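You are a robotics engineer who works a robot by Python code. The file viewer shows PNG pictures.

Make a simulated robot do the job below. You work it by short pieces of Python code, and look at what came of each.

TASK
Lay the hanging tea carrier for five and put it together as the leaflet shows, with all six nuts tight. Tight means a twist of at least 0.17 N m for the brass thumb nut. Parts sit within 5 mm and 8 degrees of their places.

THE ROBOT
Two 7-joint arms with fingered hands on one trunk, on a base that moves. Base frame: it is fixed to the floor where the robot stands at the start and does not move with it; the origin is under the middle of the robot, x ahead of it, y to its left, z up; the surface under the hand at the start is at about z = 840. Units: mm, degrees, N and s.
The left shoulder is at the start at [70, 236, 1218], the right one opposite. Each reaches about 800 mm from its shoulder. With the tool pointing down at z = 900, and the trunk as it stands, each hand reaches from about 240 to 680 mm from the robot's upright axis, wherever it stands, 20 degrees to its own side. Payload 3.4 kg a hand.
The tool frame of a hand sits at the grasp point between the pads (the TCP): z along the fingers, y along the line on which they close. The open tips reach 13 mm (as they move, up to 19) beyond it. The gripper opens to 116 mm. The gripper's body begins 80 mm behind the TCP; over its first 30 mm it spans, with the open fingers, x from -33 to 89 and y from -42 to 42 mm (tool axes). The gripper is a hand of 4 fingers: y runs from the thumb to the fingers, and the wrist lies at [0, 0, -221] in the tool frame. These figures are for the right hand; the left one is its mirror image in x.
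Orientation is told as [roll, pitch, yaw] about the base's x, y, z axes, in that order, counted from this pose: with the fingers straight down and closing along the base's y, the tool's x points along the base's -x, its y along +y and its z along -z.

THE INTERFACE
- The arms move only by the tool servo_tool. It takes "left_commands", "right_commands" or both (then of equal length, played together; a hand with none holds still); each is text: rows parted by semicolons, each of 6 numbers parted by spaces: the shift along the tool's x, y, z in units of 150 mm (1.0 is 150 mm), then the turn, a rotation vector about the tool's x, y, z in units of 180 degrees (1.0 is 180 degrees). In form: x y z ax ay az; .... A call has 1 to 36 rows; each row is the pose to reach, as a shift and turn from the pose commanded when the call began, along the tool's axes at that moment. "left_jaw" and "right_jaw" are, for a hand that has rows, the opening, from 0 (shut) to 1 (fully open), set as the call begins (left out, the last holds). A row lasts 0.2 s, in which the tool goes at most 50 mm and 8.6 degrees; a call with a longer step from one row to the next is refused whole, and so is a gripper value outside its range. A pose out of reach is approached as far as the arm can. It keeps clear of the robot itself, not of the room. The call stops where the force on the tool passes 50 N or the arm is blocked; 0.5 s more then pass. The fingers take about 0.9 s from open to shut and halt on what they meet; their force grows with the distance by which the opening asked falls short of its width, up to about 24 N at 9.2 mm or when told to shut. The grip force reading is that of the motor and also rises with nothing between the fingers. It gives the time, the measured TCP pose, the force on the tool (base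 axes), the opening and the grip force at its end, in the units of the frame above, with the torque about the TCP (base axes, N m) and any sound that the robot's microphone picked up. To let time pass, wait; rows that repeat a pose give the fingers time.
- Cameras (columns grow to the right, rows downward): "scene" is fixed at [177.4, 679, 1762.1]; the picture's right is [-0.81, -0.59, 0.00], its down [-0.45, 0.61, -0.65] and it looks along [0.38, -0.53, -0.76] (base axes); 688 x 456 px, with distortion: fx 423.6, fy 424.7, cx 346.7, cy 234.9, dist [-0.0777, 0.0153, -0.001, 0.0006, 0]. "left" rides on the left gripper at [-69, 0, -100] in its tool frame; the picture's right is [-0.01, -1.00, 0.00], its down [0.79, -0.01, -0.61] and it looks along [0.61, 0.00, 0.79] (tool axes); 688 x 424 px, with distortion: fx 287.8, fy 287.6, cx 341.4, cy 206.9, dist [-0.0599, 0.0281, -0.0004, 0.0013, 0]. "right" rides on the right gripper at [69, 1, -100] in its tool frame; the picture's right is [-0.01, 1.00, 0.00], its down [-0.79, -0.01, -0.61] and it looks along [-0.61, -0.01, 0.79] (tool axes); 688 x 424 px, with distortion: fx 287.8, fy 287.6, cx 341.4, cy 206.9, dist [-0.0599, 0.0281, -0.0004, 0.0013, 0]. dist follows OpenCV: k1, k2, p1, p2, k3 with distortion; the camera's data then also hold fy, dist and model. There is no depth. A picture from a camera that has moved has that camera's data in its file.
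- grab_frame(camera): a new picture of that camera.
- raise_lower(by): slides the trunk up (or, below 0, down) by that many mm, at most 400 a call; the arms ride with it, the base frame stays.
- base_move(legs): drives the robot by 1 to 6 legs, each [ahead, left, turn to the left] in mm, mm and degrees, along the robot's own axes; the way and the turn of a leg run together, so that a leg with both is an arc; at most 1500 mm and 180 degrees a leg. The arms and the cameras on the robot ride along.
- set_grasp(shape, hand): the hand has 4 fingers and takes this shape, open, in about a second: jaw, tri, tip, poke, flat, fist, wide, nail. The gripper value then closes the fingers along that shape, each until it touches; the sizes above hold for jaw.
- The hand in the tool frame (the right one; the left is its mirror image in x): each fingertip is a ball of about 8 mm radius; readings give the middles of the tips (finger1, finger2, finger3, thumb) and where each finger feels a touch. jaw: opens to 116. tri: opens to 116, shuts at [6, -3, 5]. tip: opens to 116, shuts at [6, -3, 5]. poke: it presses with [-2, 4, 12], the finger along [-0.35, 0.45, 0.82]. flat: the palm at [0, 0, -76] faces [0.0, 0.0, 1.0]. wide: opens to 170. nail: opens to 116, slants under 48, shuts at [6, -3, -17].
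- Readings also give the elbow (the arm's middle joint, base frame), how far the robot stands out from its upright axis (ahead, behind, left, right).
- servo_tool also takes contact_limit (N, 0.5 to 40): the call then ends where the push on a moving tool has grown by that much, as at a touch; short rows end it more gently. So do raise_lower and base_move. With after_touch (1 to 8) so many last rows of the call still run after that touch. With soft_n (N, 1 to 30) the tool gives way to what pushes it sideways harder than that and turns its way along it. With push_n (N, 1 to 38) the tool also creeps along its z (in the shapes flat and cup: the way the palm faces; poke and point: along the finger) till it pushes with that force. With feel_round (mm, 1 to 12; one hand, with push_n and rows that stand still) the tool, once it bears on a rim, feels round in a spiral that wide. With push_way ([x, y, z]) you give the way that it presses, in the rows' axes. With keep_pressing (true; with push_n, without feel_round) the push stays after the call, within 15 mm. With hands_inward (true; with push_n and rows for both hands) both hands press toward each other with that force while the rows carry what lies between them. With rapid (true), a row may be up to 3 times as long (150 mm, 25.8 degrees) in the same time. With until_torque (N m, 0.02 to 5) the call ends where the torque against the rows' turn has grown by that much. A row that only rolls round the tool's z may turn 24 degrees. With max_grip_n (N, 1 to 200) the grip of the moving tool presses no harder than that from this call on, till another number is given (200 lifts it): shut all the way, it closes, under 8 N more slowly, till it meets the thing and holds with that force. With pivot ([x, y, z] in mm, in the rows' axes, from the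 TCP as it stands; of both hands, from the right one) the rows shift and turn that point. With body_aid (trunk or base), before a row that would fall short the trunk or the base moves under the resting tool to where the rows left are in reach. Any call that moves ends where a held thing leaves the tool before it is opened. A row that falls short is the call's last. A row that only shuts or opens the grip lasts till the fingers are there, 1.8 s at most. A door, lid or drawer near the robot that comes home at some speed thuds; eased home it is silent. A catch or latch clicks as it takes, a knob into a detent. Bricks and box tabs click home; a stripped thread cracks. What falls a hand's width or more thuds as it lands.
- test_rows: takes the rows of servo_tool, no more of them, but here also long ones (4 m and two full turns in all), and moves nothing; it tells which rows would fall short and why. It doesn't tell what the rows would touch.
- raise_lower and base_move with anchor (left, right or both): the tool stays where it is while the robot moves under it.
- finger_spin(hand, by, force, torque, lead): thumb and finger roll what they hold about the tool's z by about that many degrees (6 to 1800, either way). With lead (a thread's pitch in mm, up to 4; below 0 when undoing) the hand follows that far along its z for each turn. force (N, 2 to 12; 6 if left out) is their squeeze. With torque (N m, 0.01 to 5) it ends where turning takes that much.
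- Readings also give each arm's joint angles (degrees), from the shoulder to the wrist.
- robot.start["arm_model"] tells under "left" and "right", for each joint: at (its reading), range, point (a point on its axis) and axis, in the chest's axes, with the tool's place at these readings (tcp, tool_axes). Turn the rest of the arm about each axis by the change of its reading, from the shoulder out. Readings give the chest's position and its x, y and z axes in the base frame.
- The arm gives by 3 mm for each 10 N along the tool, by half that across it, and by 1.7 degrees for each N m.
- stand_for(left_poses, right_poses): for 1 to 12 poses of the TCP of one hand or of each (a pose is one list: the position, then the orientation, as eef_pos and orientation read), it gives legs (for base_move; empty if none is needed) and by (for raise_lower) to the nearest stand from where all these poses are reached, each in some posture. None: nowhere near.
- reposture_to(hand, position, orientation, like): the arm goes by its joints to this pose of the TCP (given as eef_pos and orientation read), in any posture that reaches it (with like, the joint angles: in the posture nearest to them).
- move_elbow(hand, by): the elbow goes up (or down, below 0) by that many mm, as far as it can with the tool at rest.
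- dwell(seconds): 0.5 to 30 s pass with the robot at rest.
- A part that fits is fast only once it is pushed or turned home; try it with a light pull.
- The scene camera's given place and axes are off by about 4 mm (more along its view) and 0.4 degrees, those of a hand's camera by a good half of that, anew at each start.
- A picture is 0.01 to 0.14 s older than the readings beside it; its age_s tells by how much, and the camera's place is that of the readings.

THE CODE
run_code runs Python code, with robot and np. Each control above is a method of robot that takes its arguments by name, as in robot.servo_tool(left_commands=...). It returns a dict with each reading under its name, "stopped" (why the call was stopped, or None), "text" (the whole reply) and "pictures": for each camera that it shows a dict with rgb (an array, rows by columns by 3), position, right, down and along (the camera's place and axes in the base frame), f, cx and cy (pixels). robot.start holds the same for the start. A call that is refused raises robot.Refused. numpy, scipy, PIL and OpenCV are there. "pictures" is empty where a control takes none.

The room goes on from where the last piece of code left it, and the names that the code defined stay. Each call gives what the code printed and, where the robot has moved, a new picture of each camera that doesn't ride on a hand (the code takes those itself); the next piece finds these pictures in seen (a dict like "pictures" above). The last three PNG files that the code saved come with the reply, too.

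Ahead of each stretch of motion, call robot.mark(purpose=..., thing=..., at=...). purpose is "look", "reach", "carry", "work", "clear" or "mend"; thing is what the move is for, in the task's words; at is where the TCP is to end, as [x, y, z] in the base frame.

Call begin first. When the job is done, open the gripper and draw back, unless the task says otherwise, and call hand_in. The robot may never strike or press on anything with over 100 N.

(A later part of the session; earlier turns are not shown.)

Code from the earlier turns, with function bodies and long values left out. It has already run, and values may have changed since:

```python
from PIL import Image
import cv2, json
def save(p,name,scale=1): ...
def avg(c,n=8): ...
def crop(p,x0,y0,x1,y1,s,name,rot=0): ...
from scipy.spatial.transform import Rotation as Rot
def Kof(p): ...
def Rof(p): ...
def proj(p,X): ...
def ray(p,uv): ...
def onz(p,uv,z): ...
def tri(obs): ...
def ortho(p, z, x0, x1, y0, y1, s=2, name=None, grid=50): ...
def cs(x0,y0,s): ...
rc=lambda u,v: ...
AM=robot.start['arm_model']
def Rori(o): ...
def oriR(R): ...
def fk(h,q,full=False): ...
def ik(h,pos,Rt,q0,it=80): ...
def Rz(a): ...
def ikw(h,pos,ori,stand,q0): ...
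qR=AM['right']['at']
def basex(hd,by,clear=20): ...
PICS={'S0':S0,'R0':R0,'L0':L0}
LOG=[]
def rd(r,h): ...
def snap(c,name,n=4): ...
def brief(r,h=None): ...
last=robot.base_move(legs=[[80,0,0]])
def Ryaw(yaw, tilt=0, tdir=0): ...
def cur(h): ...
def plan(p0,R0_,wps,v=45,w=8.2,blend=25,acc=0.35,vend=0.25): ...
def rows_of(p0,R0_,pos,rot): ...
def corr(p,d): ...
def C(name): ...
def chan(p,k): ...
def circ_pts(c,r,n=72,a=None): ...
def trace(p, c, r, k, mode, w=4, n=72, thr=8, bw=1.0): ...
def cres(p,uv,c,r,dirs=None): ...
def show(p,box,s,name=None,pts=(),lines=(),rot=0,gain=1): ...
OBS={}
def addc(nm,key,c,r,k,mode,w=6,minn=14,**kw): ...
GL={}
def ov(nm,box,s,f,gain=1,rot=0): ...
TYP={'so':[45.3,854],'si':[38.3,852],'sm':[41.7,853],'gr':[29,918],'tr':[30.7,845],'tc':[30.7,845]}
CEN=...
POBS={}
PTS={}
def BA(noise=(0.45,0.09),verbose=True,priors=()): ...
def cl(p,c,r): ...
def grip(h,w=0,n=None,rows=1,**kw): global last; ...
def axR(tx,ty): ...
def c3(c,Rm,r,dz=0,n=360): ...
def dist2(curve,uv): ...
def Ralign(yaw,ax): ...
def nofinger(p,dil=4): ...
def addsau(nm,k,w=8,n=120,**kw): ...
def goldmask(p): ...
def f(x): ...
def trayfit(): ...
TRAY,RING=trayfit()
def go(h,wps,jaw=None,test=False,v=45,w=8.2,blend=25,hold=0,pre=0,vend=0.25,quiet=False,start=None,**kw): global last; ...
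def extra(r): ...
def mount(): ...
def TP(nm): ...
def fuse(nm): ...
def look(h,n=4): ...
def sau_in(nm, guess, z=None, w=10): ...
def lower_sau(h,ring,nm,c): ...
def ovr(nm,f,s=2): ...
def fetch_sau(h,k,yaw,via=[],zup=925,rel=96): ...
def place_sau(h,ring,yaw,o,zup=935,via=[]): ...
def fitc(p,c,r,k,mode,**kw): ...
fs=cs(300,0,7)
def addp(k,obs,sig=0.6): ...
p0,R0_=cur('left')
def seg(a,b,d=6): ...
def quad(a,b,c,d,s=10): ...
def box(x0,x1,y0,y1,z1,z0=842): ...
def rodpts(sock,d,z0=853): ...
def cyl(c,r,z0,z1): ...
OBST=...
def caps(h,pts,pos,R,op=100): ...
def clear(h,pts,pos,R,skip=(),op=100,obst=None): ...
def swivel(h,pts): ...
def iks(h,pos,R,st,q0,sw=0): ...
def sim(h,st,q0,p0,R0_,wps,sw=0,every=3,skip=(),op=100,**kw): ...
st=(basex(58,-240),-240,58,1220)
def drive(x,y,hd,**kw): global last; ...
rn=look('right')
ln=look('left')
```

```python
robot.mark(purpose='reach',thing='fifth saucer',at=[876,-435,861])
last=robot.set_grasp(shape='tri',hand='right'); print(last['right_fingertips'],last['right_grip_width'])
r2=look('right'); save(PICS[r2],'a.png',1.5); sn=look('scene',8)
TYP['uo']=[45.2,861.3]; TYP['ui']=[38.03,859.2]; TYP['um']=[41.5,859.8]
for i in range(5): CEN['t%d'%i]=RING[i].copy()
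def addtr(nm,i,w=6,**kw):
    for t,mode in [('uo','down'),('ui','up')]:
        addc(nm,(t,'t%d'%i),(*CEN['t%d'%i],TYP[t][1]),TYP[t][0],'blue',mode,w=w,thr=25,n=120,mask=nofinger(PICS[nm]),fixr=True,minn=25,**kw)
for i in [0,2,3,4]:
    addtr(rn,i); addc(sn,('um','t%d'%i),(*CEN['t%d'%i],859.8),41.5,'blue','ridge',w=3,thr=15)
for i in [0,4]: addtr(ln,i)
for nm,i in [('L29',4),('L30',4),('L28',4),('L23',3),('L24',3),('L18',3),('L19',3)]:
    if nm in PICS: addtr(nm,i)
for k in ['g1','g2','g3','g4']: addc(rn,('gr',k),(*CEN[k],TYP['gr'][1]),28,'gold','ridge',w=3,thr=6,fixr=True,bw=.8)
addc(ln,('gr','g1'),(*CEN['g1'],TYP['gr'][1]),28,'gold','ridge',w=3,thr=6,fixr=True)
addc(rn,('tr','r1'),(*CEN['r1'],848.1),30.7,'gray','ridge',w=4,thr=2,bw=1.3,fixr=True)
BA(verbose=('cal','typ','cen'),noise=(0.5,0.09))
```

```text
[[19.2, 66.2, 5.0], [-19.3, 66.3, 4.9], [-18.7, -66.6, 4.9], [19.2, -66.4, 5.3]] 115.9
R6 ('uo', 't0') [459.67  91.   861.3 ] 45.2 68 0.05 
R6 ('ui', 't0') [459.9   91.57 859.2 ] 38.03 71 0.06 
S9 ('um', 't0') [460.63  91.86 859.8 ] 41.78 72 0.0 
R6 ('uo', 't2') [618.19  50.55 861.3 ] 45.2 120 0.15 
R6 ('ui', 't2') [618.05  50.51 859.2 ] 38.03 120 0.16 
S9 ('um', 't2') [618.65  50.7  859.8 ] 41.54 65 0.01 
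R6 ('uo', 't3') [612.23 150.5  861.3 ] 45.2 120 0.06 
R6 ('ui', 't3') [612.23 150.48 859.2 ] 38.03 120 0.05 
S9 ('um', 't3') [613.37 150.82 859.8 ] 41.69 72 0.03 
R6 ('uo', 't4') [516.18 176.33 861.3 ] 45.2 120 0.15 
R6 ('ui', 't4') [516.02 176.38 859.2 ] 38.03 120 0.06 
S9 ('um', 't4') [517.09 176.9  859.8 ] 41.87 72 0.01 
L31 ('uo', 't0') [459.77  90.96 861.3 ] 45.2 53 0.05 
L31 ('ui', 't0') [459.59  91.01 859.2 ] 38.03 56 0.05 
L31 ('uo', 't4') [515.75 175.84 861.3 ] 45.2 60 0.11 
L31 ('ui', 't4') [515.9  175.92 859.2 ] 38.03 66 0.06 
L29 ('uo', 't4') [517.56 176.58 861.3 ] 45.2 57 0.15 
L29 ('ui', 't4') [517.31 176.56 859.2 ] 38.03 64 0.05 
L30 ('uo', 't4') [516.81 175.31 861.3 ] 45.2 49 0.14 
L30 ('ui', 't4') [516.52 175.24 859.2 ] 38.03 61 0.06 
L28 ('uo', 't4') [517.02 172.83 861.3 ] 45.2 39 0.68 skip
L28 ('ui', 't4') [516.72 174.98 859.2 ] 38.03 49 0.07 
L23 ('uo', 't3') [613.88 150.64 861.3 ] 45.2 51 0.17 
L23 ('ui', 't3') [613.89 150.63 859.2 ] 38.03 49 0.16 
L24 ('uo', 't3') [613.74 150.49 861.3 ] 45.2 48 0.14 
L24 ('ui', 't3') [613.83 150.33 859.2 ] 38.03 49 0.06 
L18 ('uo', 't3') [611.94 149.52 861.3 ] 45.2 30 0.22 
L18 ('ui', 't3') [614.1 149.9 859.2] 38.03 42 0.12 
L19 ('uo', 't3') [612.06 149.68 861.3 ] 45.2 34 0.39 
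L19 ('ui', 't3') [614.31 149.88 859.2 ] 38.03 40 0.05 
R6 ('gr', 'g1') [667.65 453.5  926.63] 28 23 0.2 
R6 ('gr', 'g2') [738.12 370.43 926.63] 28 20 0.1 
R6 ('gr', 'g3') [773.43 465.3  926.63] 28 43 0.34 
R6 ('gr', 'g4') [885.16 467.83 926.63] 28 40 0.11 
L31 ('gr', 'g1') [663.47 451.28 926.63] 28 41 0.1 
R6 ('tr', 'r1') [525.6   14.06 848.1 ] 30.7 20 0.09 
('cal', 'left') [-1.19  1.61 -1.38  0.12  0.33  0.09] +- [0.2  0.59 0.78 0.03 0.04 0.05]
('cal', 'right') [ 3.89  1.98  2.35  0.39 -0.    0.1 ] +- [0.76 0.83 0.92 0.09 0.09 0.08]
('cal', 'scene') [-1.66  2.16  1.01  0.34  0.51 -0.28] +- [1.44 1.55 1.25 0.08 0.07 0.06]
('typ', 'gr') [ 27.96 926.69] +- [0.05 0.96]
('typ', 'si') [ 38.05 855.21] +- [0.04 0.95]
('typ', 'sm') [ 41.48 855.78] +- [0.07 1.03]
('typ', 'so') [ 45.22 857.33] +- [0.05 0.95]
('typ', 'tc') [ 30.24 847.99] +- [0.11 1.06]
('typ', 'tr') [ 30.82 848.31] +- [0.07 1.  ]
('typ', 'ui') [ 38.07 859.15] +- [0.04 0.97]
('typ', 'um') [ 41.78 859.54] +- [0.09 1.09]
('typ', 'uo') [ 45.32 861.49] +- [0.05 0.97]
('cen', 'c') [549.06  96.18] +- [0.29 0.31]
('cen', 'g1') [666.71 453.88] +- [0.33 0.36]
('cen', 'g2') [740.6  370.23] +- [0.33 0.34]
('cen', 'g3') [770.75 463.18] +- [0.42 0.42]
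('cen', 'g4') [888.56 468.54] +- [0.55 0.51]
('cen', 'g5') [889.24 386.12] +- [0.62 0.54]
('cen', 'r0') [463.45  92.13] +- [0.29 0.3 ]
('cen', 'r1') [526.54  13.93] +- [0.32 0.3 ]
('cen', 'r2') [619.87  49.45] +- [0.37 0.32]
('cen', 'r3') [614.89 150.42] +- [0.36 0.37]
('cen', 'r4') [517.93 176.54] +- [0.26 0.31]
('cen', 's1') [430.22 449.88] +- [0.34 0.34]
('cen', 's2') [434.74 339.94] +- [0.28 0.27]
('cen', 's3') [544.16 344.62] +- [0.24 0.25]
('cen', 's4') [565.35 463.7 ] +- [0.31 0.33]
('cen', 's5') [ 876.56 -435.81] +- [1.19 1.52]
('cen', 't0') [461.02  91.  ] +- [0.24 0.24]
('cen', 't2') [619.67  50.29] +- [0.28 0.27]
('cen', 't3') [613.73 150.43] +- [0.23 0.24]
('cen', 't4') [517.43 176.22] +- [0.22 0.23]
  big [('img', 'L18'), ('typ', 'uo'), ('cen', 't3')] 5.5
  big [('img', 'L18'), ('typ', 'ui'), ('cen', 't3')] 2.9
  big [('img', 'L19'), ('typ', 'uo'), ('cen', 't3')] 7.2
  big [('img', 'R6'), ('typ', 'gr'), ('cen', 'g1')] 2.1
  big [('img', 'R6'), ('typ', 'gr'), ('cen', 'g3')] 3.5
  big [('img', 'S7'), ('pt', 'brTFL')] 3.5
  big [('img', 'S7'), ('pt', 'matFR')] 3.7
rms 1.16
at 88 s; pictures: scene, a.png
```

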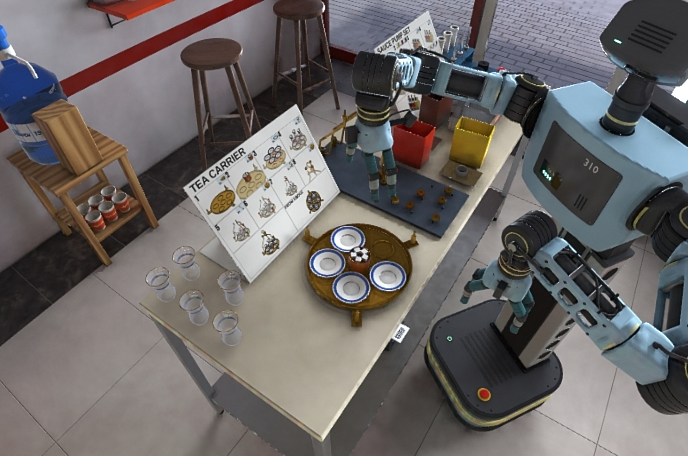

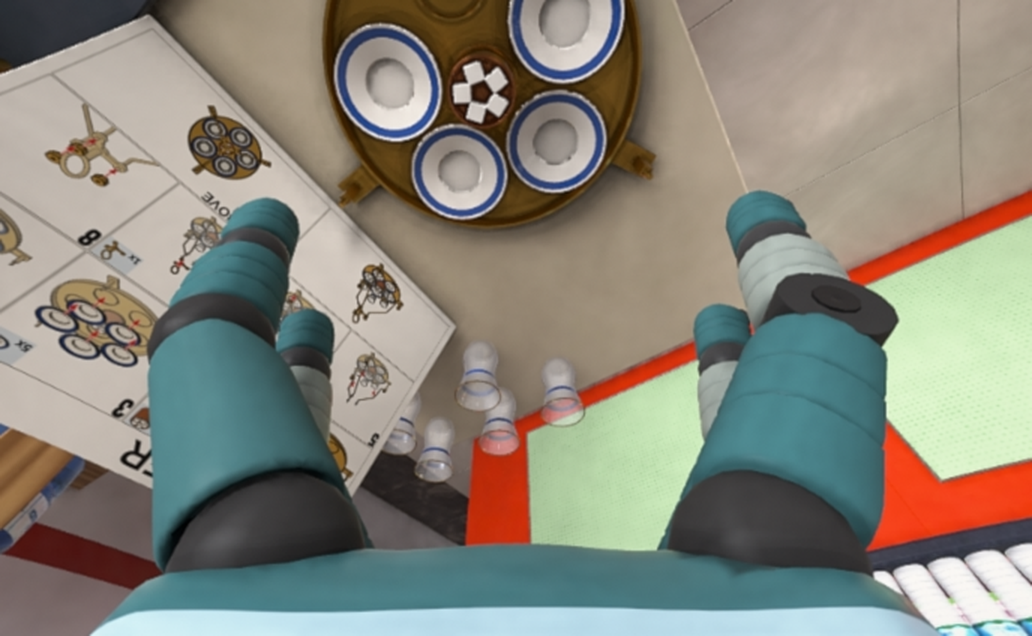

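```python
for k in [('L18',('uo','t3')),('L18',('ui','t3')),('L19',('uo','t3')),('R6',('gr','g3')),('R6',('gr','g1'))]: OBS.pop(k,None)
for k in list(POBS):
    if k[1] in('brTFL','matFR'): POBS.pop(k)
mount(); BA(verbose=('cal',),noise=(0.5,0.09)); TRAY,RING=trayfit(); print(TRAY)
def stand(): return (*last['robot x, y, heading'],last['chest position'][2])
def Rlean(yaw,t): return Ryaw(yaw)@Rot.from_euler('y',t,degrees=True).as_matrix()
print(Rlean(0,-20)@[19,0,5],Rlean(0,-20)@[-19,0,5],Rlean(0,-20)@[0,0,-221])
Rp=Rlean(-62,-20); g=np.r_[CEN['s5'],856.3]-Rp@[19,0,5]; print(g)
W1=[((585,-110,1040),Ryaw(40)),((660,-330,1030),Ryaw(5)),((740,-400,1030),Rlean(-25,-5)),((850,-420,1000),Rlean(-50,-15)),(g+[0,0,75],Rp)]
q=sim('right',stand(),last['right_joint angles'],*cur('right'),W1+[(g,Rp)],every=2,op=103)
go('right',W1+[(g,Rp)],test=True);
```

```text
('cal', 'left') [-0.87  1.5  -1.6   0.1   0.32  0.07] +- [0.21 0.59 0.77 0.03 0.04 0.05]
('cal', 'right') [1.54 0.52 1.71 0.21 0.21 0.3 ] +- [0.8  0.83 0.92 0.09 0.1  0.08]
('cal', 'scene') [ 0.27  3.4   1.12  0.4   0.42 -0.24] +- [1.45 1.56 1.25 0.08 0.08 0.06]
rms 0.68
[548.35  96.59  85.6  182.95]
[-16.14   0.   -11.2 ] [19.56  0.    1.8 ] [-75.59   0.   207.67]
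[ 884.38 -450.02  867.5 ]
0 [ 529.   96. 1176.] 57 [109.  34. -86.  80. -76. 107. 139.] e 0.0 sw 0 [ 586. -188. 1303.] [(195, 'rod2', 'elbow'), (197, 'rod1', 'elbow')]
2 [ 546.   35. 1136.] 52 [106.  49. -87.  98. -77. 104. 147.] e 0.0 sw -1 [ 617. -250. 1279.] [(159, 'rod3', 'elbow'), (160, 'rod2', 'elbow')]
4 [ 565.  -36. 1089.] 46 [107.  67. -93. 115. -78.  99. 151.] e 0.0 sw 0 [ 628. -330. 1260.] [(142, 'rod3', 'elbow'), (153, 'rod1', 'prox')]
6 [ 585. -108. 1043.] 40 [ 112.   85. -104.  127.  -84.   95.  151.] e 0.3 sw -1 [ 614. -410. 1235.] [(117, 'rod1', 'prox'), (121, 'hub', 'dist')]
8 [ 613. -191. 1036.] 27 [ 76. 105. -70. 132. -83.  92. 149.] e 0.0 sw 1 [ 566. -491. 1242.] [(82, 'hub', 'dist'), (98, 'red', 'dist')]
10 [ 641. -274. 1033.] 14 [ 84. 122. -79. 132. -84.  92. 145.] e 0.0 sw 1 [ 504. -546. 1240.] [(44, 'red', 'dist'), (83, 'hub', 'dist')]
12 [ 675. -343. 1030.] -1 [ 86. 131. -82. 125. -86.  92. 143.] e 0.0 sw 0 [ 466. -567. 1235.] [(41, 'red', 'dist'), (66, 'rod3', 'prox')]
14 [ 717. -380. 1030.] -16 [ 86. 131. -83. 116. -89.  91. 150.] e 0.0 sw 1 [ 467. -566. 1236.] [(40, 'rod3', 'prox'), (41, 'red', 'dist')]
16 [ 769. -405. 1022.] -32 [ 87. 126. -85. 105. -95.  90. 160.] e 0.1 sw 0 [ 490. -555. 1230.] [(37, 'red', 'dist'), (49, 'rod3', 'prox')]
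18 [ 835. -417. 1004.] -46 [  90.  115.  -91.   90. -104.   88.  171.] e 0.0 sw 0 [ 532. -526. 1220.] [(47, 'rod3', 'cam'), (55, 'leaf2', 'dist')]
20 [ 881. -447.  946.] -61 [ 148.  115. -131.   73. -134.   95.  172.] e 0.0 sw -25 [ 557. -479. 1128.] [(11, 'leaf2s', 'dist'), (12, 'leaf2', 'dist')]
22 [ 884. -450.  878.] -62 [ 159.  120. -142.   66. -140.   87.  172.] e 0.1 sw -27 [ 555. -462. 1100.] [(9, 'leaf2s', 'dist'), (21, 'leaf2', 'prox')]
23 [ 884. -450.  867.] -62 [ 160.  120. -144.   65. -141.   86.  172.] e 0.2 sw -27 [ 554. -459. 1096.] [(8, 'leaf2s', 'dist'), (23, 'leaf2', 'prox')]
24 rows every row is in reach
right fingertips at the last pose, as now bent (base frame): [[934.0, -407.0, 859.0], [951.0, -438.0, 872.0], [835.0, -500.0, 871.0], [818.0, -468.0, 858.0]]
at 88 s; pictures: scene
```

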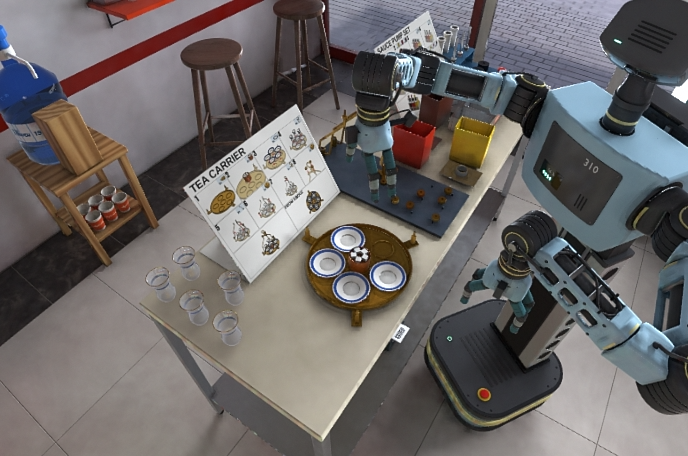

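```python
OBST['leaf2s']=quad((775,-520,843),(970,-513,843),(925,-513,1080),(905,-513,1080))
Rp=Rlean(0,-20); g=np.r_[CEN['s5'],856.3]-Rp@[19,0,5]
Wa=[((590,-110,1045),Ryaw(45)),((700,-335,1035),Ryaw(20))]; Wb=[((790,-415,1025),Rlean(8,-8)),(g+[-10,0,110],Rlean(0,-18)),(g+[0,0,60],Rp)]
q=sim('right',stand(),last['right_joint angles'],*cur('right'),Wa+Wb+[(g,Rp)],every=3,op=103)
go('right',Wa+Wb+[(g,Rp)],test=True)
robot.mark(purpose='reach',thing='fifth saucer',at=g.tolist())
last=robot.set_grasp(shape='tip',hand='right')
go('right',Wa,jaw=100); print(last['right_fingertips'],last['right_elbow'])
rA=look('right',8); save(PICS[rA],'a.png',2); print(rA)
```

```text
0 [ 529.   96. 1176.] 58 [109.  34. -86.  80. -76. 107. 139.] e 0.0 sw 0 [ 586. -187. 1303.] [(195, 'rod2', 'elbow'), (197, 'rod1', 'elbow')]
3 [ 557.    2. 1116.] 52 [108.  58. -91. 106. -77. 101. 147.] e 0.3 sw 0 [ 625. -288. 1273.] [(147, 'rod3', 'elbow'), (160, 'rod2', 'elbow')]
6 [ 589. -104. 1050.] 45 [ 110.   83. -102.  125.  -83.   96.  145.] e 0.0 sw -1 [ 615. -405. 1237.] [(111, 'rod1', 'prox'), (125, 'hub', 'dist')]
9 [ 643. -219. 1040.] 33 [ 81. 110. -75. 128. -83.  94. 135.] e 0.0 sw 0 [ 551. -508. 1238.] [(69, 'rod3', 'prox'), (79, 'red', 'dist')]
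12 [ 701. -334. 1035.] 20 [ 85. 125. -81. 118. -85.  93. 122.] e 0.0 sw 0 [ 490. -554. 1238.] [(45, 'red', 'dist'), (48, 'rod3', 'back')]
15 [ 798. -416. 1021.] 7 [ 86. 125. -85.  98. -91.  83. 114.] e 0.0 sw 1 [ 490. -554. 1233.] [(48, 'leaf2', 'dist'), (50, 'leaf2s', 'dist')]
18 [ 889. -436.  944.] 0 [ 104.  116. -108.   80. -103.   66.  115.] e 0.0 sw 0 [ 528. -527. 1190.] [(5, 'leaf2', 'prox'), (5, 'leaf2s', 'prox')]
21 [ 893. -436.  867.] 0 [ 119.  116. -129.   73. -107.   57.  115.] e 0.0 sw 1 [ 534. -514. 1157.] [(5, 'leaf2s', 'prox'), (34, 'leaf2', 'prox')]
22 rows every row is in reach
right fingertips at the last pose, as now bent (base frame): [[876.0, -372.0, 858.0], [912.0, -372.0, 871.0], [912.0, -504.0, 871.0], [876.0, -504.0, 858.0]]
t 93.4 stopped None base [117.8, -250.9, 58.6] chest z 1225.1
right [699.4, -337.5, 1036.7] [0.1, -0.1, 19.9] F [-0.8, -0.2, 0.1] T [0.04, 0.01, 0.0] w 99.4 g 0.0 q [88.2, 126.1, -82.8, 118.6, -86.3, 94.3, 121.3]
[[18.8, 57.1, 4.7], [-19.0, 58.1, 5.1], [-19.2, -58.1, 4.4], [18.8, -58.1, 5.3]] [486.8, -555.5, 1233.6]
R8
at 93 s; pictures: scene, a.png
```

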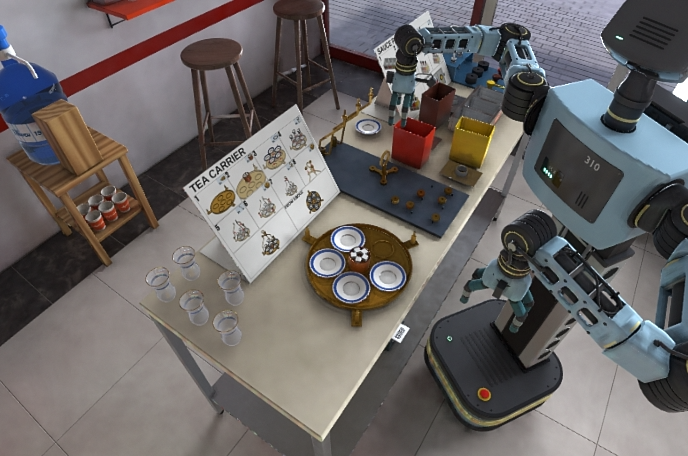

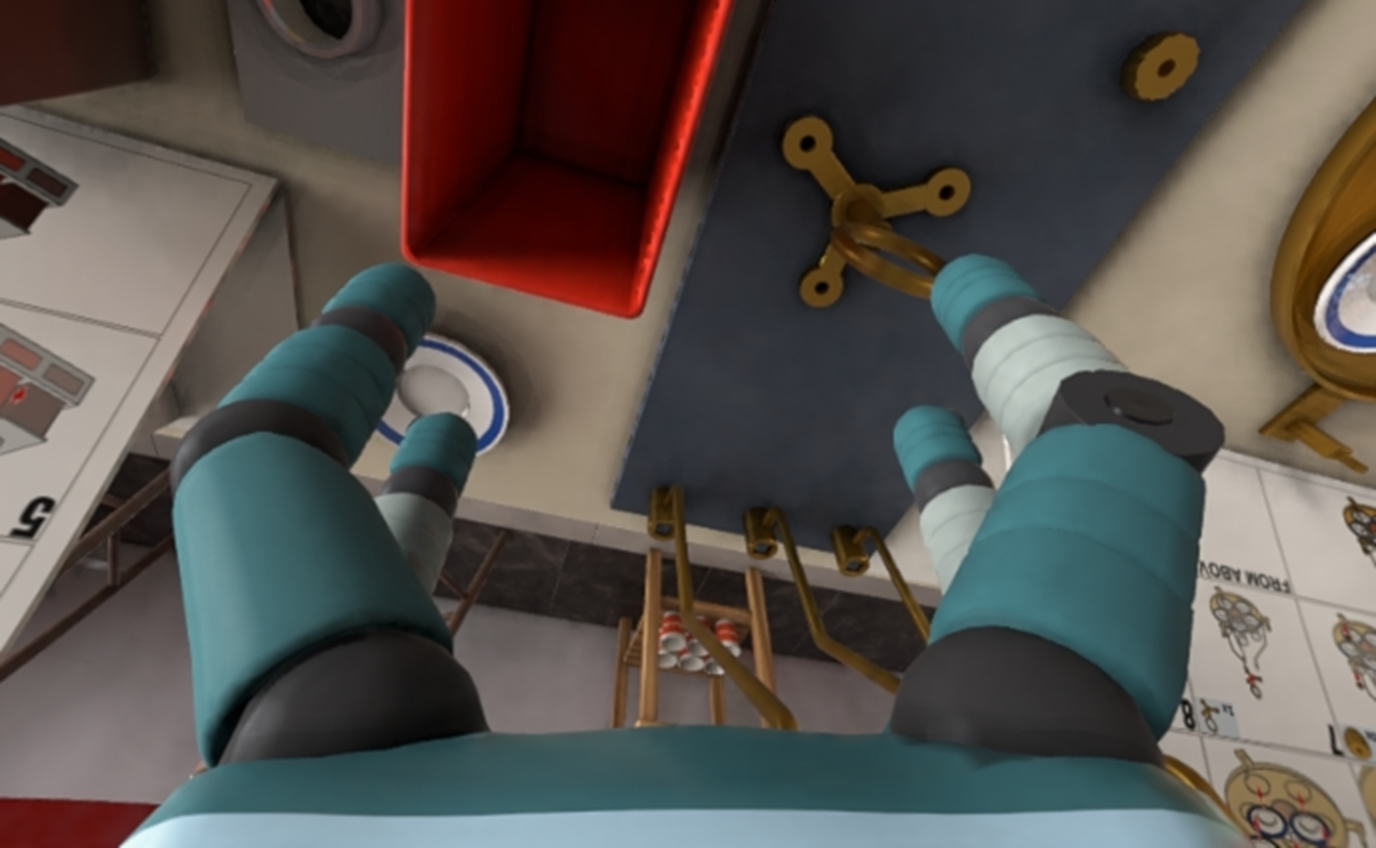

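```python
p=C(rA); h2=lambda u,v:(u/2-.5,v/2-.5)
print('corner',onz(p,h2(280,178),845),'plate foot',onz(p,np.array([h2(288,200),h2(300,325)]),842.5))
for uv in [(160,375),(5,655)]:
    d=ray(p,h2(*uv))[0]; n=np.cross(np.array([919,-513,1105])-[769,-518,845],[0.036,-1,0]); t=n@(np.array([769,-518,845])-p['position'])/(n@d); print('edge',p['position']+t*d)
for k,uv in {'hA':(808,143),'hB':(947,192),'hC':(821,288),'nutA':(1166,68),'sock3':(662,530),'redTFL':(637,316)}.items():
    print(k,proj(p,PTS[k])*2+1,uv); POBS[rA,k]=np.r_[h2(*uv),0.6 if k[0] in 'hn' else 1.2]
addc(rA,('so','s5'),(*CEN['s5'],857.3),45.2,'blue','down',w=6,thr=25,n=120,mask=nofinger(PICS[rA]),fixr=True)
addc(rA,('si','s5'),(*CEN['s5'],855.2),38.05,'blue','up',w=6,thr=25,n=120,mask=nofinger(PICS[rA]),fixr=True)
addtr(rA,2)
BA(verbose=('cal','pt'),noise=(0.5,0.09)); print(CEN['s5'])
show(PICS[rA],(300,225,480,370),8,'a.png',rot=1,gain=1.8);
```

```text
corner [ 770.46 -522.41  845.  ] plate foot [[ 781.93 -520.61  842.5 ]
 [ 856.87 -518.32  842.5 ]]
edge [ 825.51 -521.69  942.61]
edge [ 878.44 -515.75 1034.61]
hA [811.53 143.14] (808, 143)
hB [951.   193.11] (947, 192)
hC [820.02 287.24] (821, 288)
nutA [1173.     67.17] (1166, 68)
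sock3 [670.57 528.19] (662, 530)
redTFL [632.25 317.01] (637, 316)
R8 ('so', 's5') [ 876.76 -437.27  857.3 ] 45.2 49 0.05 
R8 ('si', 's5') [ 877.08 -436.78  855.2 ] 38.05 45 0.05 
R8 ('uo', 't2') [618.84  49.5  861.36] 45.33 33 0.15 
R8 ('ui', 't2') [619.02  50.   859.12] 38.09 29 0.05 
('cal', 'left') [-0.88  1.45 -1.57  0.1   0.32  0.07] +- [0.21 0.59 0.77 0.03 0.04 0.05]
('cal', 'right') [2.18 0.98 1.51 0.24 0.13 0.26] +- [0.71 0.78 0.89 0.08 0.08 0.07]
('cal', 'scene') [ 0.19  4.18  0.85  0.44  0.43 -0.25] +- [1.34 1.18 1.21 0.05 0.07 0.06]
('pt', 'col1') [ 769.56 -139.75 1094.6 ] +- [1.88 0.73 1.68]
('pt', 'col2') [ 769.95 -208.76 1096.93] +- [2.24 0.97 1.89]
('pt', 'col3') [ 775.04 -278.15 1096.12] +- [2.62 1.54 2.11]
('pt', 'hA') [ 670.97 -285.59  858.33] +- [0.7  0.67 1.67]
('pt', 'hB') [ 668.31 -213.08  858.69] +- [0.63 0.69 1.52]
('pt', 'hC') [ 733.   -247.38  857.88] +- [0.87 0.72 1.69]
('pt', 'l2TL') [ 919.68 -513.2  1106.46] +- [8.39 8.42 4.52]
('pt', 'leafBR') [ 758.19 -103.38  848.15] +- [2.62 1.27 4.18]
('pt', 'nutA') [ 593.73 -160.53  866.68] +- [0.5  0.69 1.38]
('pt', 'redBNL') [ 612.73 -351.23  844.34] +- [1.9  3.04 5.98]
('pt', 'redTFL') [ 720.46 -344.21  974.31] +- [1.35 0.93 2.24]
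('pt', 'redTNL') [ 611.03 -345.25  975.84] +- [2.11 4.55 6.82]
('pt', 'redTNR') [ 613.73 -419.83  971.9 ] +- [2.03 4.37 5.08]
('pt', 'sock3') [ 913.6  -274.89  879.5 ] +- [2.94 1.27 2.99]
('pt', 'tip1') [ 768.67 -139.62 1116.46] +- [3.   0.93 2.22]
('pt', 'tip2') [ 771.18 -209.04 1117.01] +- [3.55 1.29 2.53]
('pt', 'tip3') [ 773.12 -277.69 1117.4 ] +- [4.55 2.43 2.88]
rms 0.69
[ 877.39 -436.85]
at 93 s; pictures: a.png
```

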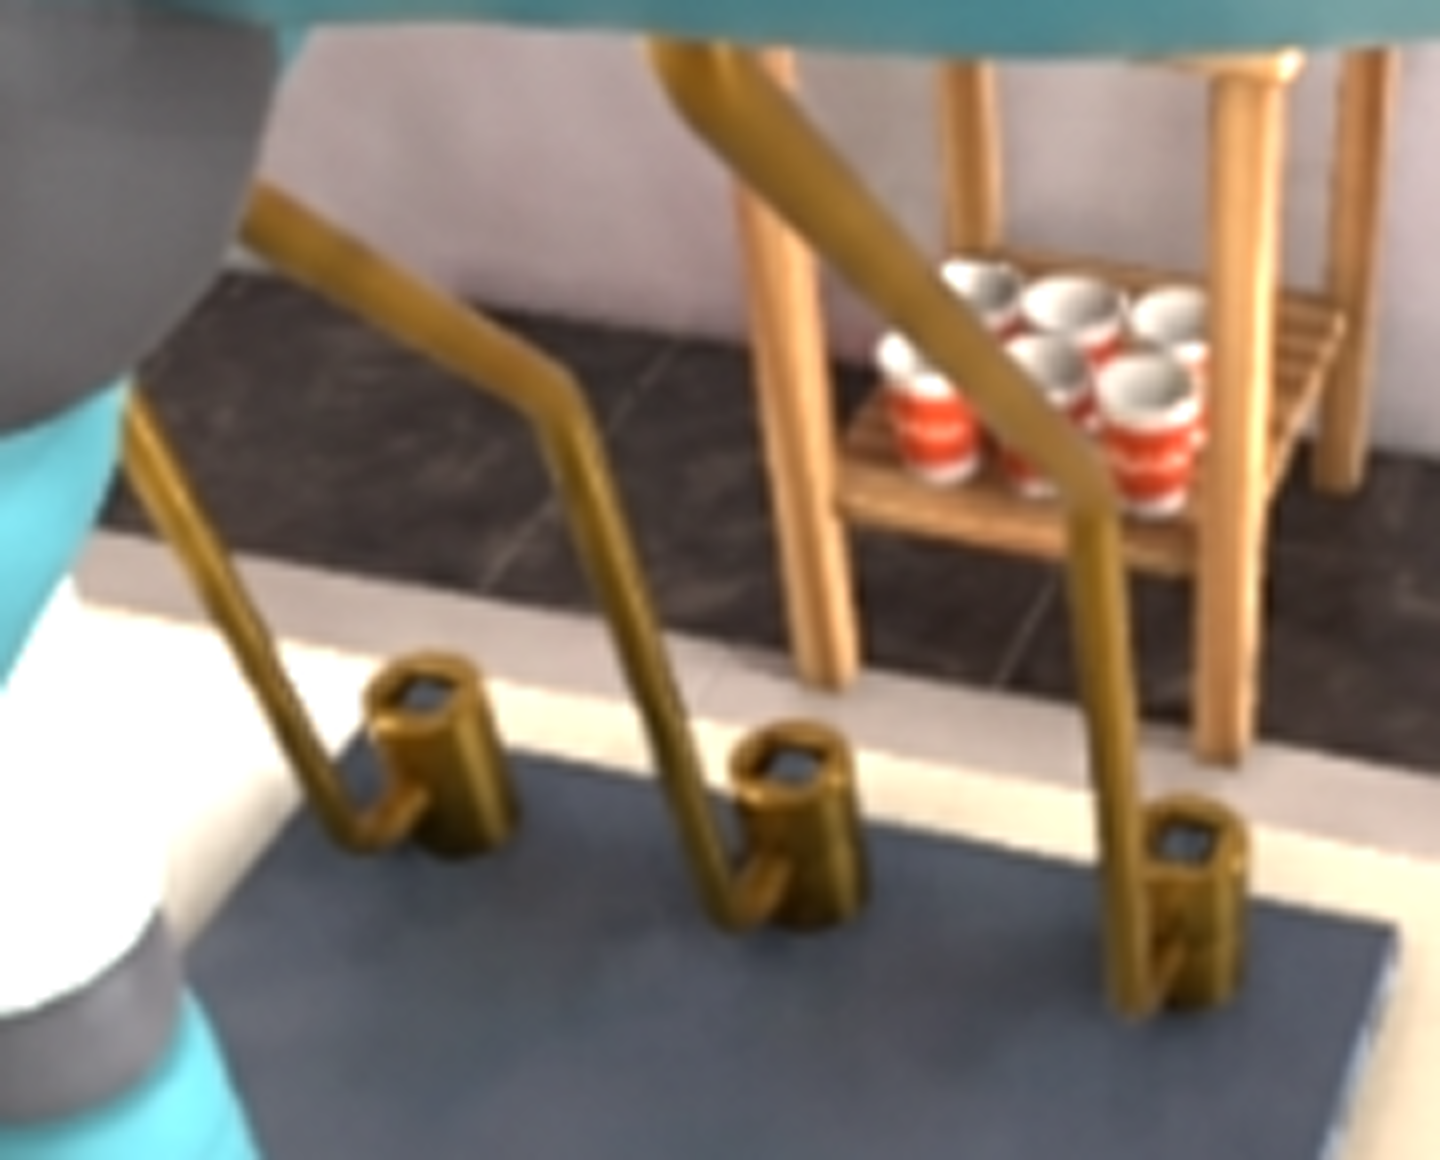

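```python
p=C(rA); tp,Rt=TP(rA); o=Rt.T@(p['position']-tp)
for uv in [(171,475),(1224,435),(176,520),(1205,480),(435,290),(931,290)]:
    d=Rt.T@ray(p,h2(*uv))[0]; print(uv,o+d*(19-o[0])/d[0])
Rp=Rlean(2,-20); g=np.r_[CEN['s5'],856.3]-Rp@[19,0,5]
Wb=[((790,-410,1025),Rlean(8,-8)),(g+[-10,8,110],Rlean(2,-18)),(g+[0,4,55],Rp)]
go('right',Wb,jaw=103,v=38); print(last['right_elbow'])
rB=look('right',8); c,_=sau_in(rB,CEN['s5']); p=C(rB)
show(p,(0,0,688,424),2,'a.png',lines=[cl(p,c,45.2),proj(p,seg((782,-520.6,842.5),(960,-514,842.5)))]); tp,Rt=TP(rB); print(tp,g)
```

```text
(171, 475) [ 19.   -63.85 -48.58]
(1224, 435) [ 19.    73.54 -43.06]
(176, 520) [ 19.   -57.61 -56.27]
(1205, 480) [ 19.    64.71 -51.53]
(435, 290) [ 19.   -48.18   5.31]
(931, 290) [19.   49.78  2.19]
t 96.0 stopped None base [117.8, -250.9, 58.6] chest z 1224.4
right [893.5, -432.4, 924.3] [-0.4, -19.8, 2.4] F [-0.7, -0.2, -0.3] T [0.0, 0.01, 0.0] w 102.7 g 0.0 q [91.1, 113.5, -107.0, 78.5, -95.9, 55.9, 114.5]
[537.3, -524.8, 1216.2]
  saucer [ 879.18 -436.47  858.22   -0.22    0.14] 88 94 0.07
[ 892.71 -432.62  924.35] [ 893.53 -436.29  867.5 ]
at 96 s; pictures: scene, a.png
```

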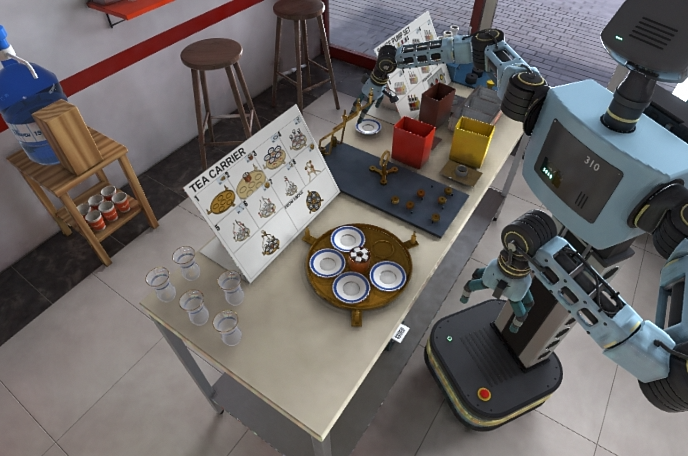

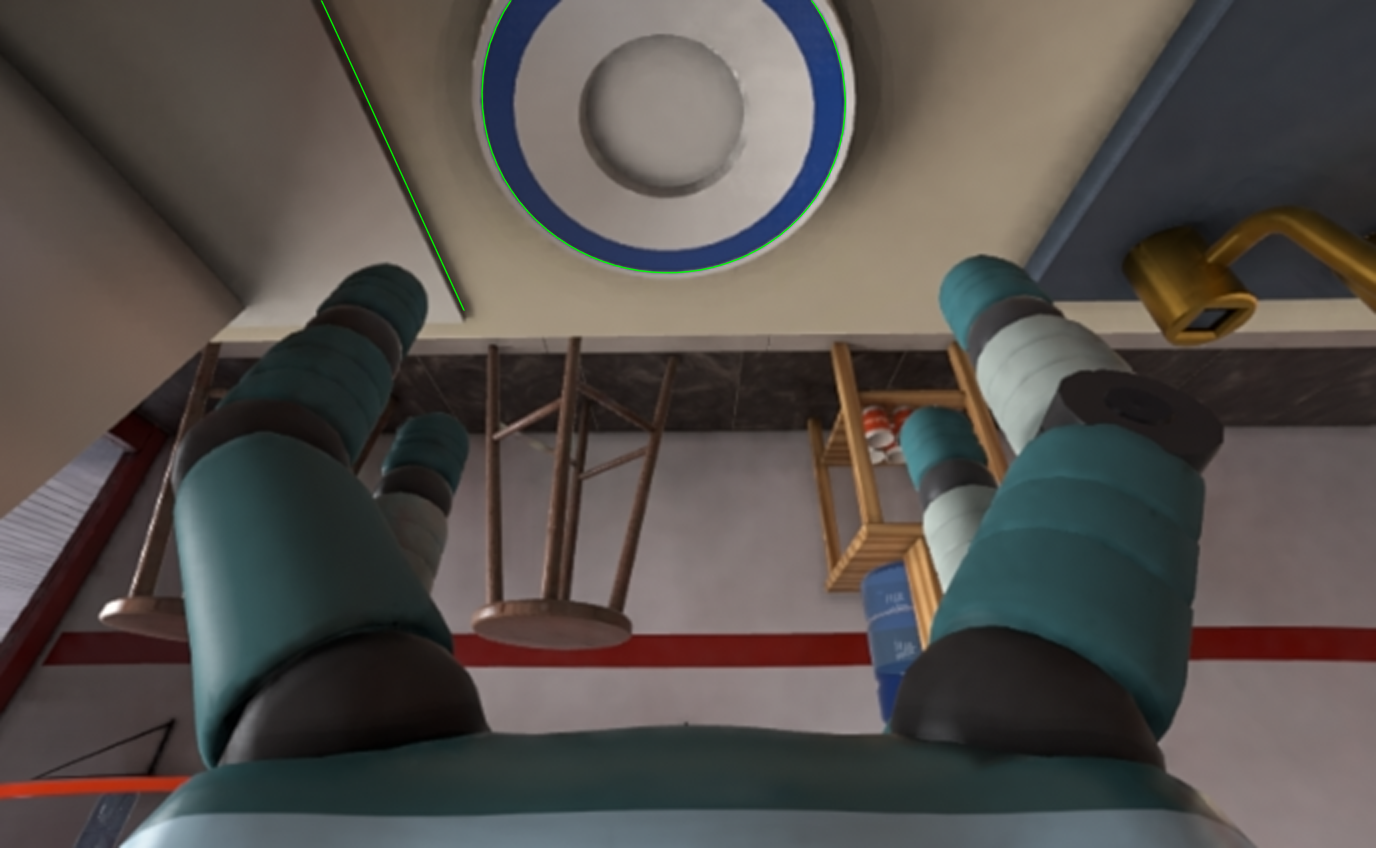

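```python
g=c-[0,0,1.0]-Rp@[19,0,5]
robot.mark(purpose='reach',thing='fifth saucer',at=g.tolist())
go('right',[(g+[0,0,25],Rp),(g,Rp)],start=TP(rB),v=16,blend=8,jaw=105)
rC=look('right',6); c,_=sau_in(rC,c); tp,Rt=TP(rC); tips=np.array(last['right_fingertips']); print(tips)
print('saucer minus pinch middle',c-(tp+Rt@((tips[0]+tips[3])/2))); save(PICS[rC],'a.png',2)
```

```text
t 97.6 stopped None base [117.8, -250.9, 58.6] chest z 1224.4
right [896.6, -434.9, 865.8] [-0.1, -20.1, 1.8] F [0.5, 0.2, 0.8] T [-0.05, -0.01, 0.02] w 104.3 g 0.1 q [90.6, 107.8, -119.1, 71.9, -89.9, 44.0, 114.3]
  saucer [ 879.5  -436.44  857.35   -0.23    0.26] 80 85 0.08
[[ 19.2  61.4   5.4]
 [-18.8  60.7   5.2]
 [-20.  -60.3   4.2]
 [ 18.8 -61.7   4. ]]
saucer minus pinch middle [-1.49 -1.11  1.78]
at 98 s; pictures: scene, a.png
```

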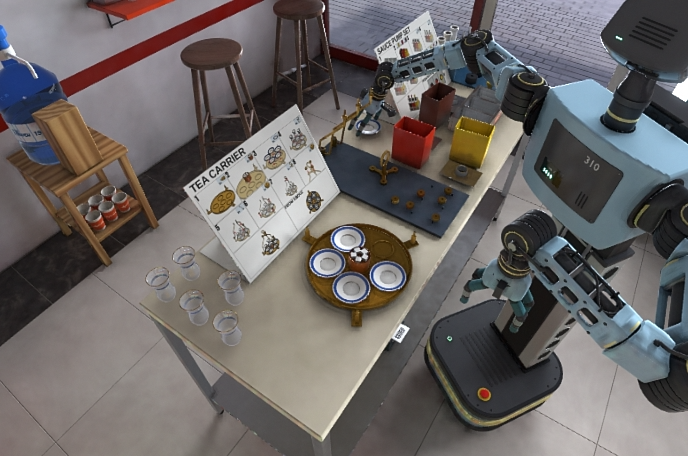

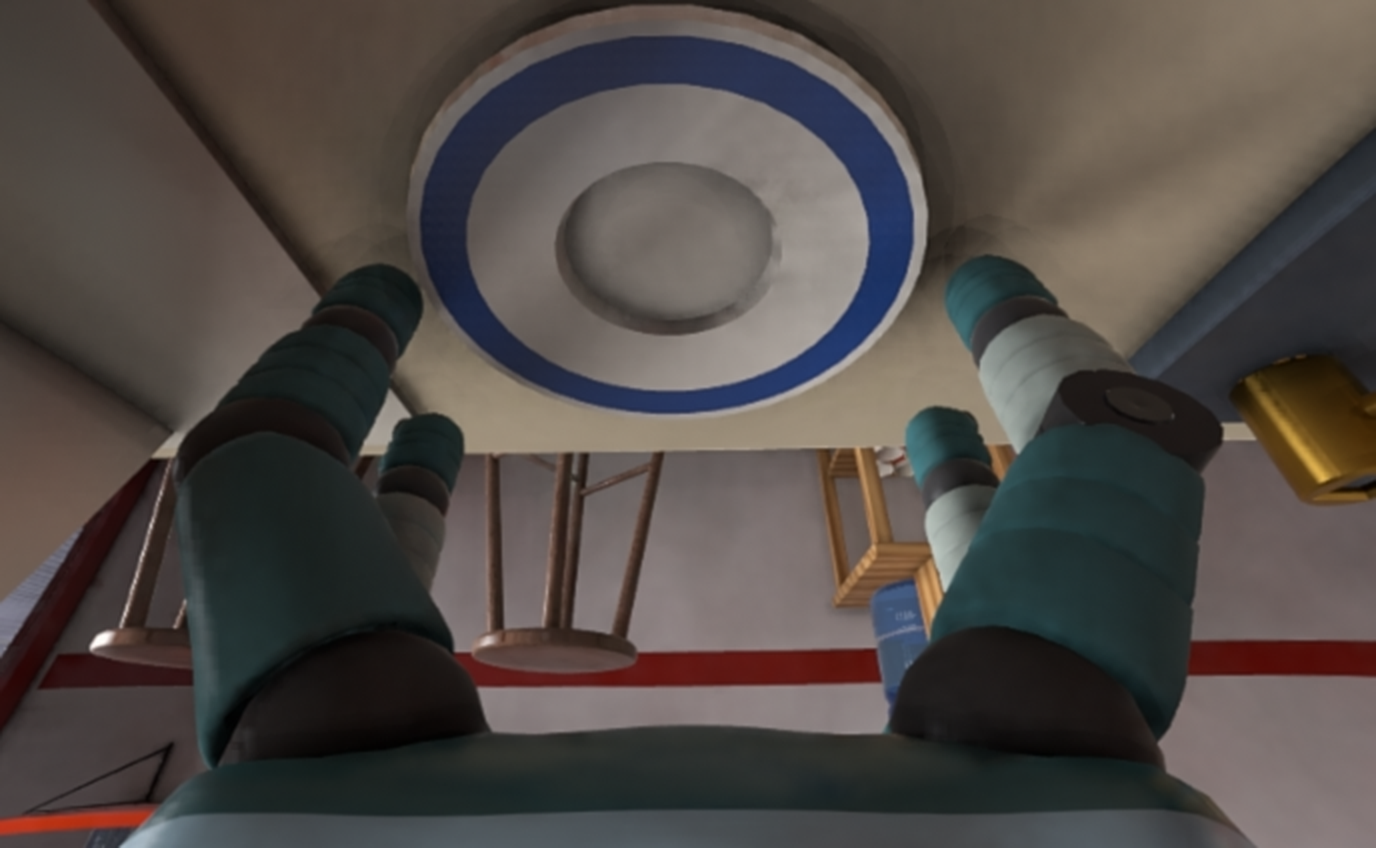

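```python
def sph(p,X,r):
    d=X-p['position']; L=np.linalg.norm(d); d=d/L; a=np.cross(d,[.3,.5,.8]); a/=np.linalg.norm(a); b=np.cross(d,a); t=np.linspace(0,2*np.pi,90)[:,None]
    return proj(p,X-d*r*r/L+(a*np.cos(t)+b*np.sin(t))*r*np.sqrt(1-r*r/L/L))
def tipview(nm,f):
    p=C(nm); tp,Rt=TP(nm); L=[sph(p,tp+Rt@np.array(t),8) for t in PICS[nm]['tips']]
    a=show(p,(130,110,270,260),5,lines=L,gain=1.7); b=show(p,(420,110,560,260),5,lines=L,gain=1.7); Image.fromarray(np.hstack([a,b])).save(f)
tipview(rC,'a.png'); tipview('R6','b.png'); tipview('L1','c.png')
```

```text
at 98 s; pictures: a.png, b.png, c.png
```

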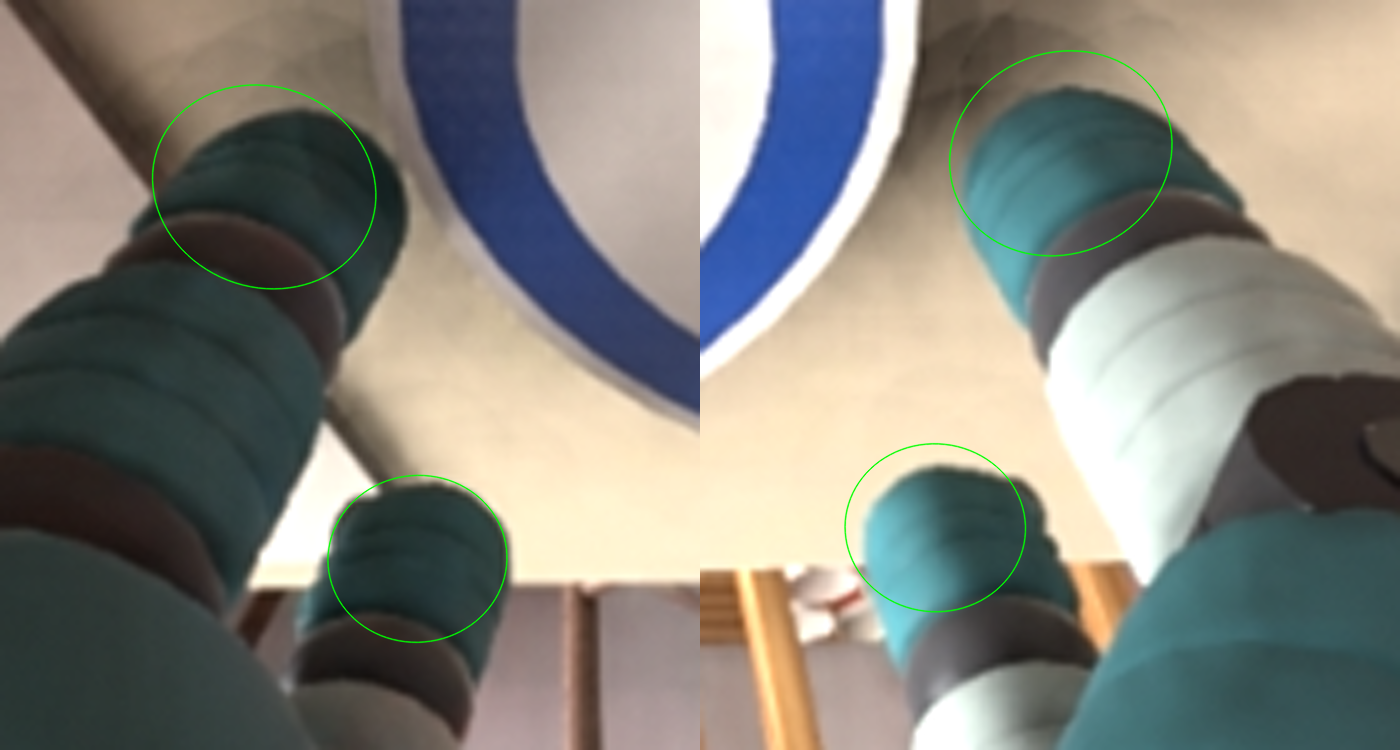

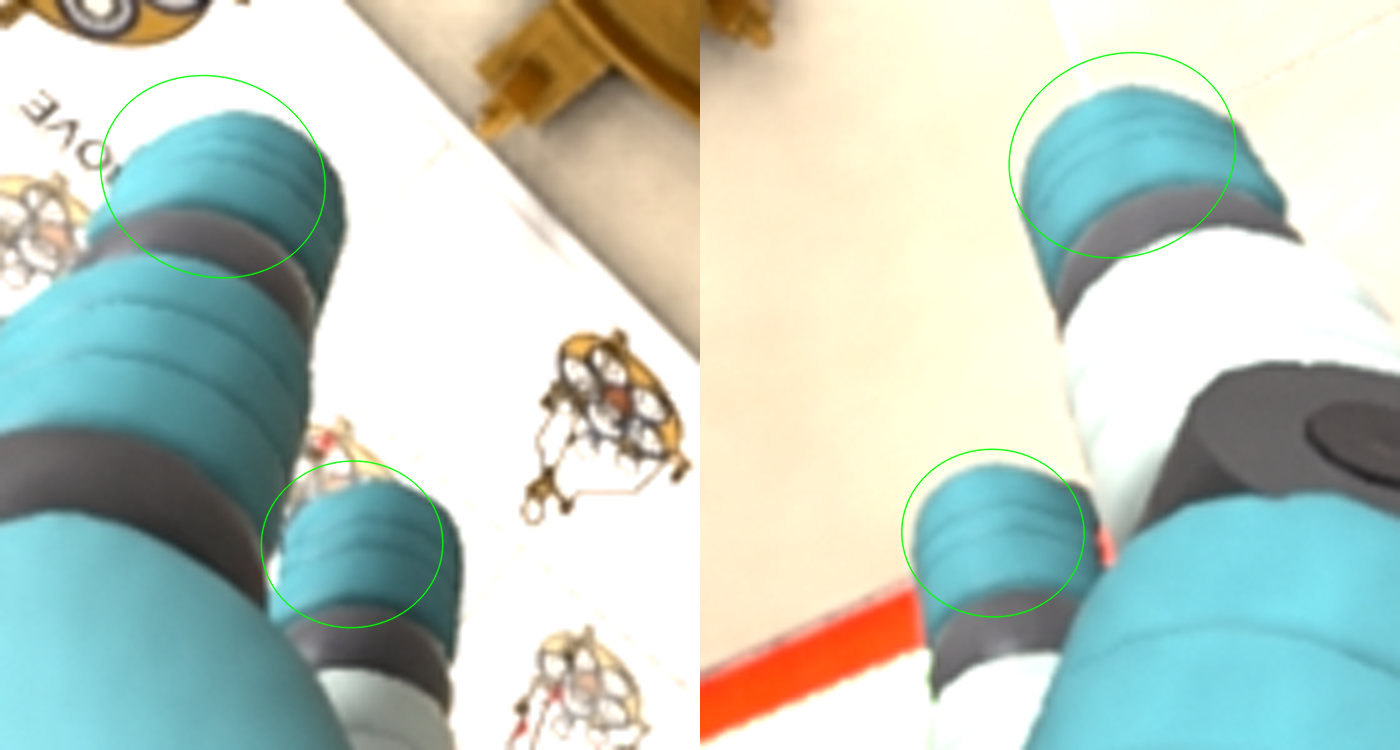

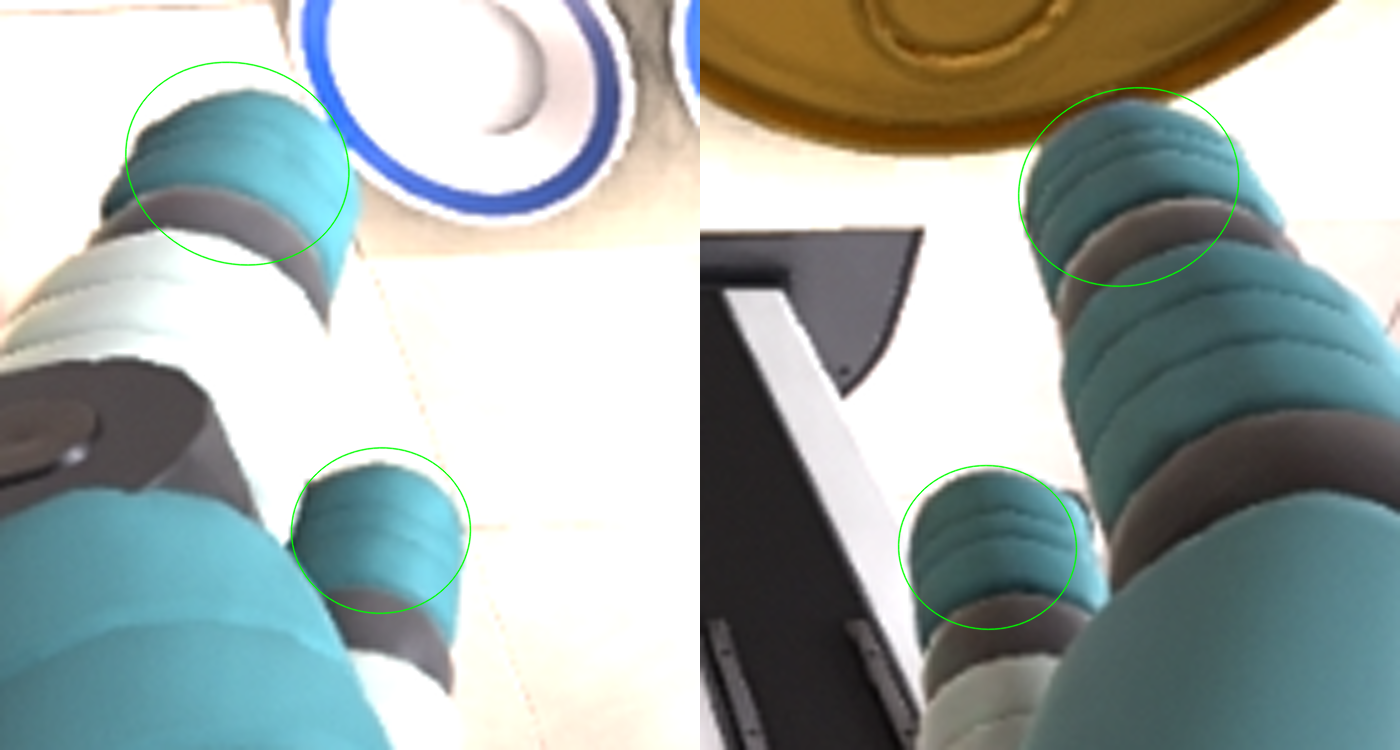

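```python
p0,R0_=cur('right')
go('right',[(p0+[-2.3,-2.0,0.3],R0_)],v=5)
grip('right',88,n=10)
rD=look('right',6); c,tl=sau_in(rD,c); tp,Rt=TP(rD); tips=np.array(last['right_fingertips'])
print('saucer minus pinch middle',c-(tp+Rt@((tips[0]+tips[3])/2)),'in tool',Rt.T@(c-tp)); save(PICS[rD],'a.png',2)
```

```text
t 98.5 stopped None base [117.8, -250.9, 58.6] chest z 1224.4
right [894.1, -436.1, 866.5] [-0.1, -20.1, 1.8] F [0.2, 0.6, 0.0] T [0.0, 0.04, -0.02] w 104.3 g 0.0 q [90.3, 108.4, -118.8, 72.7, -90.2, 44.0, 114.5]
t 99.7 stopped None base [117.8, -250.9, 58.6] chest z 1224.4
right [892.8, -436.8, 866.6] [-0.1, -20.1, 1.8] F [0.1, -0.5, 0.6] T [-0.01, -0.01, 0.02] w 82.2 g 2.4 q [90.2, 108.6, -118.7, 73.0, -90.4, 43.9, 114.6]
  tips [[18.5, 53.8, 4.0], [-19.5, 40.9, 6.4], [-19.7, -38.6, 5.9], [19.0, -53.4, 4.0]] {'right_touch': [[18.4, 47.5, 4.0], None, None, [18.7, -46.1, 3.5]]}
  saucer [ 878.32 -434.19  857.85   -0.02    0.32] 77 84 0.1
saucer minus pinch middle [1.33 2.23 1.52] in tool [16.91  2.38  3.05]
at 100 s; pictures: scene, a.png
```

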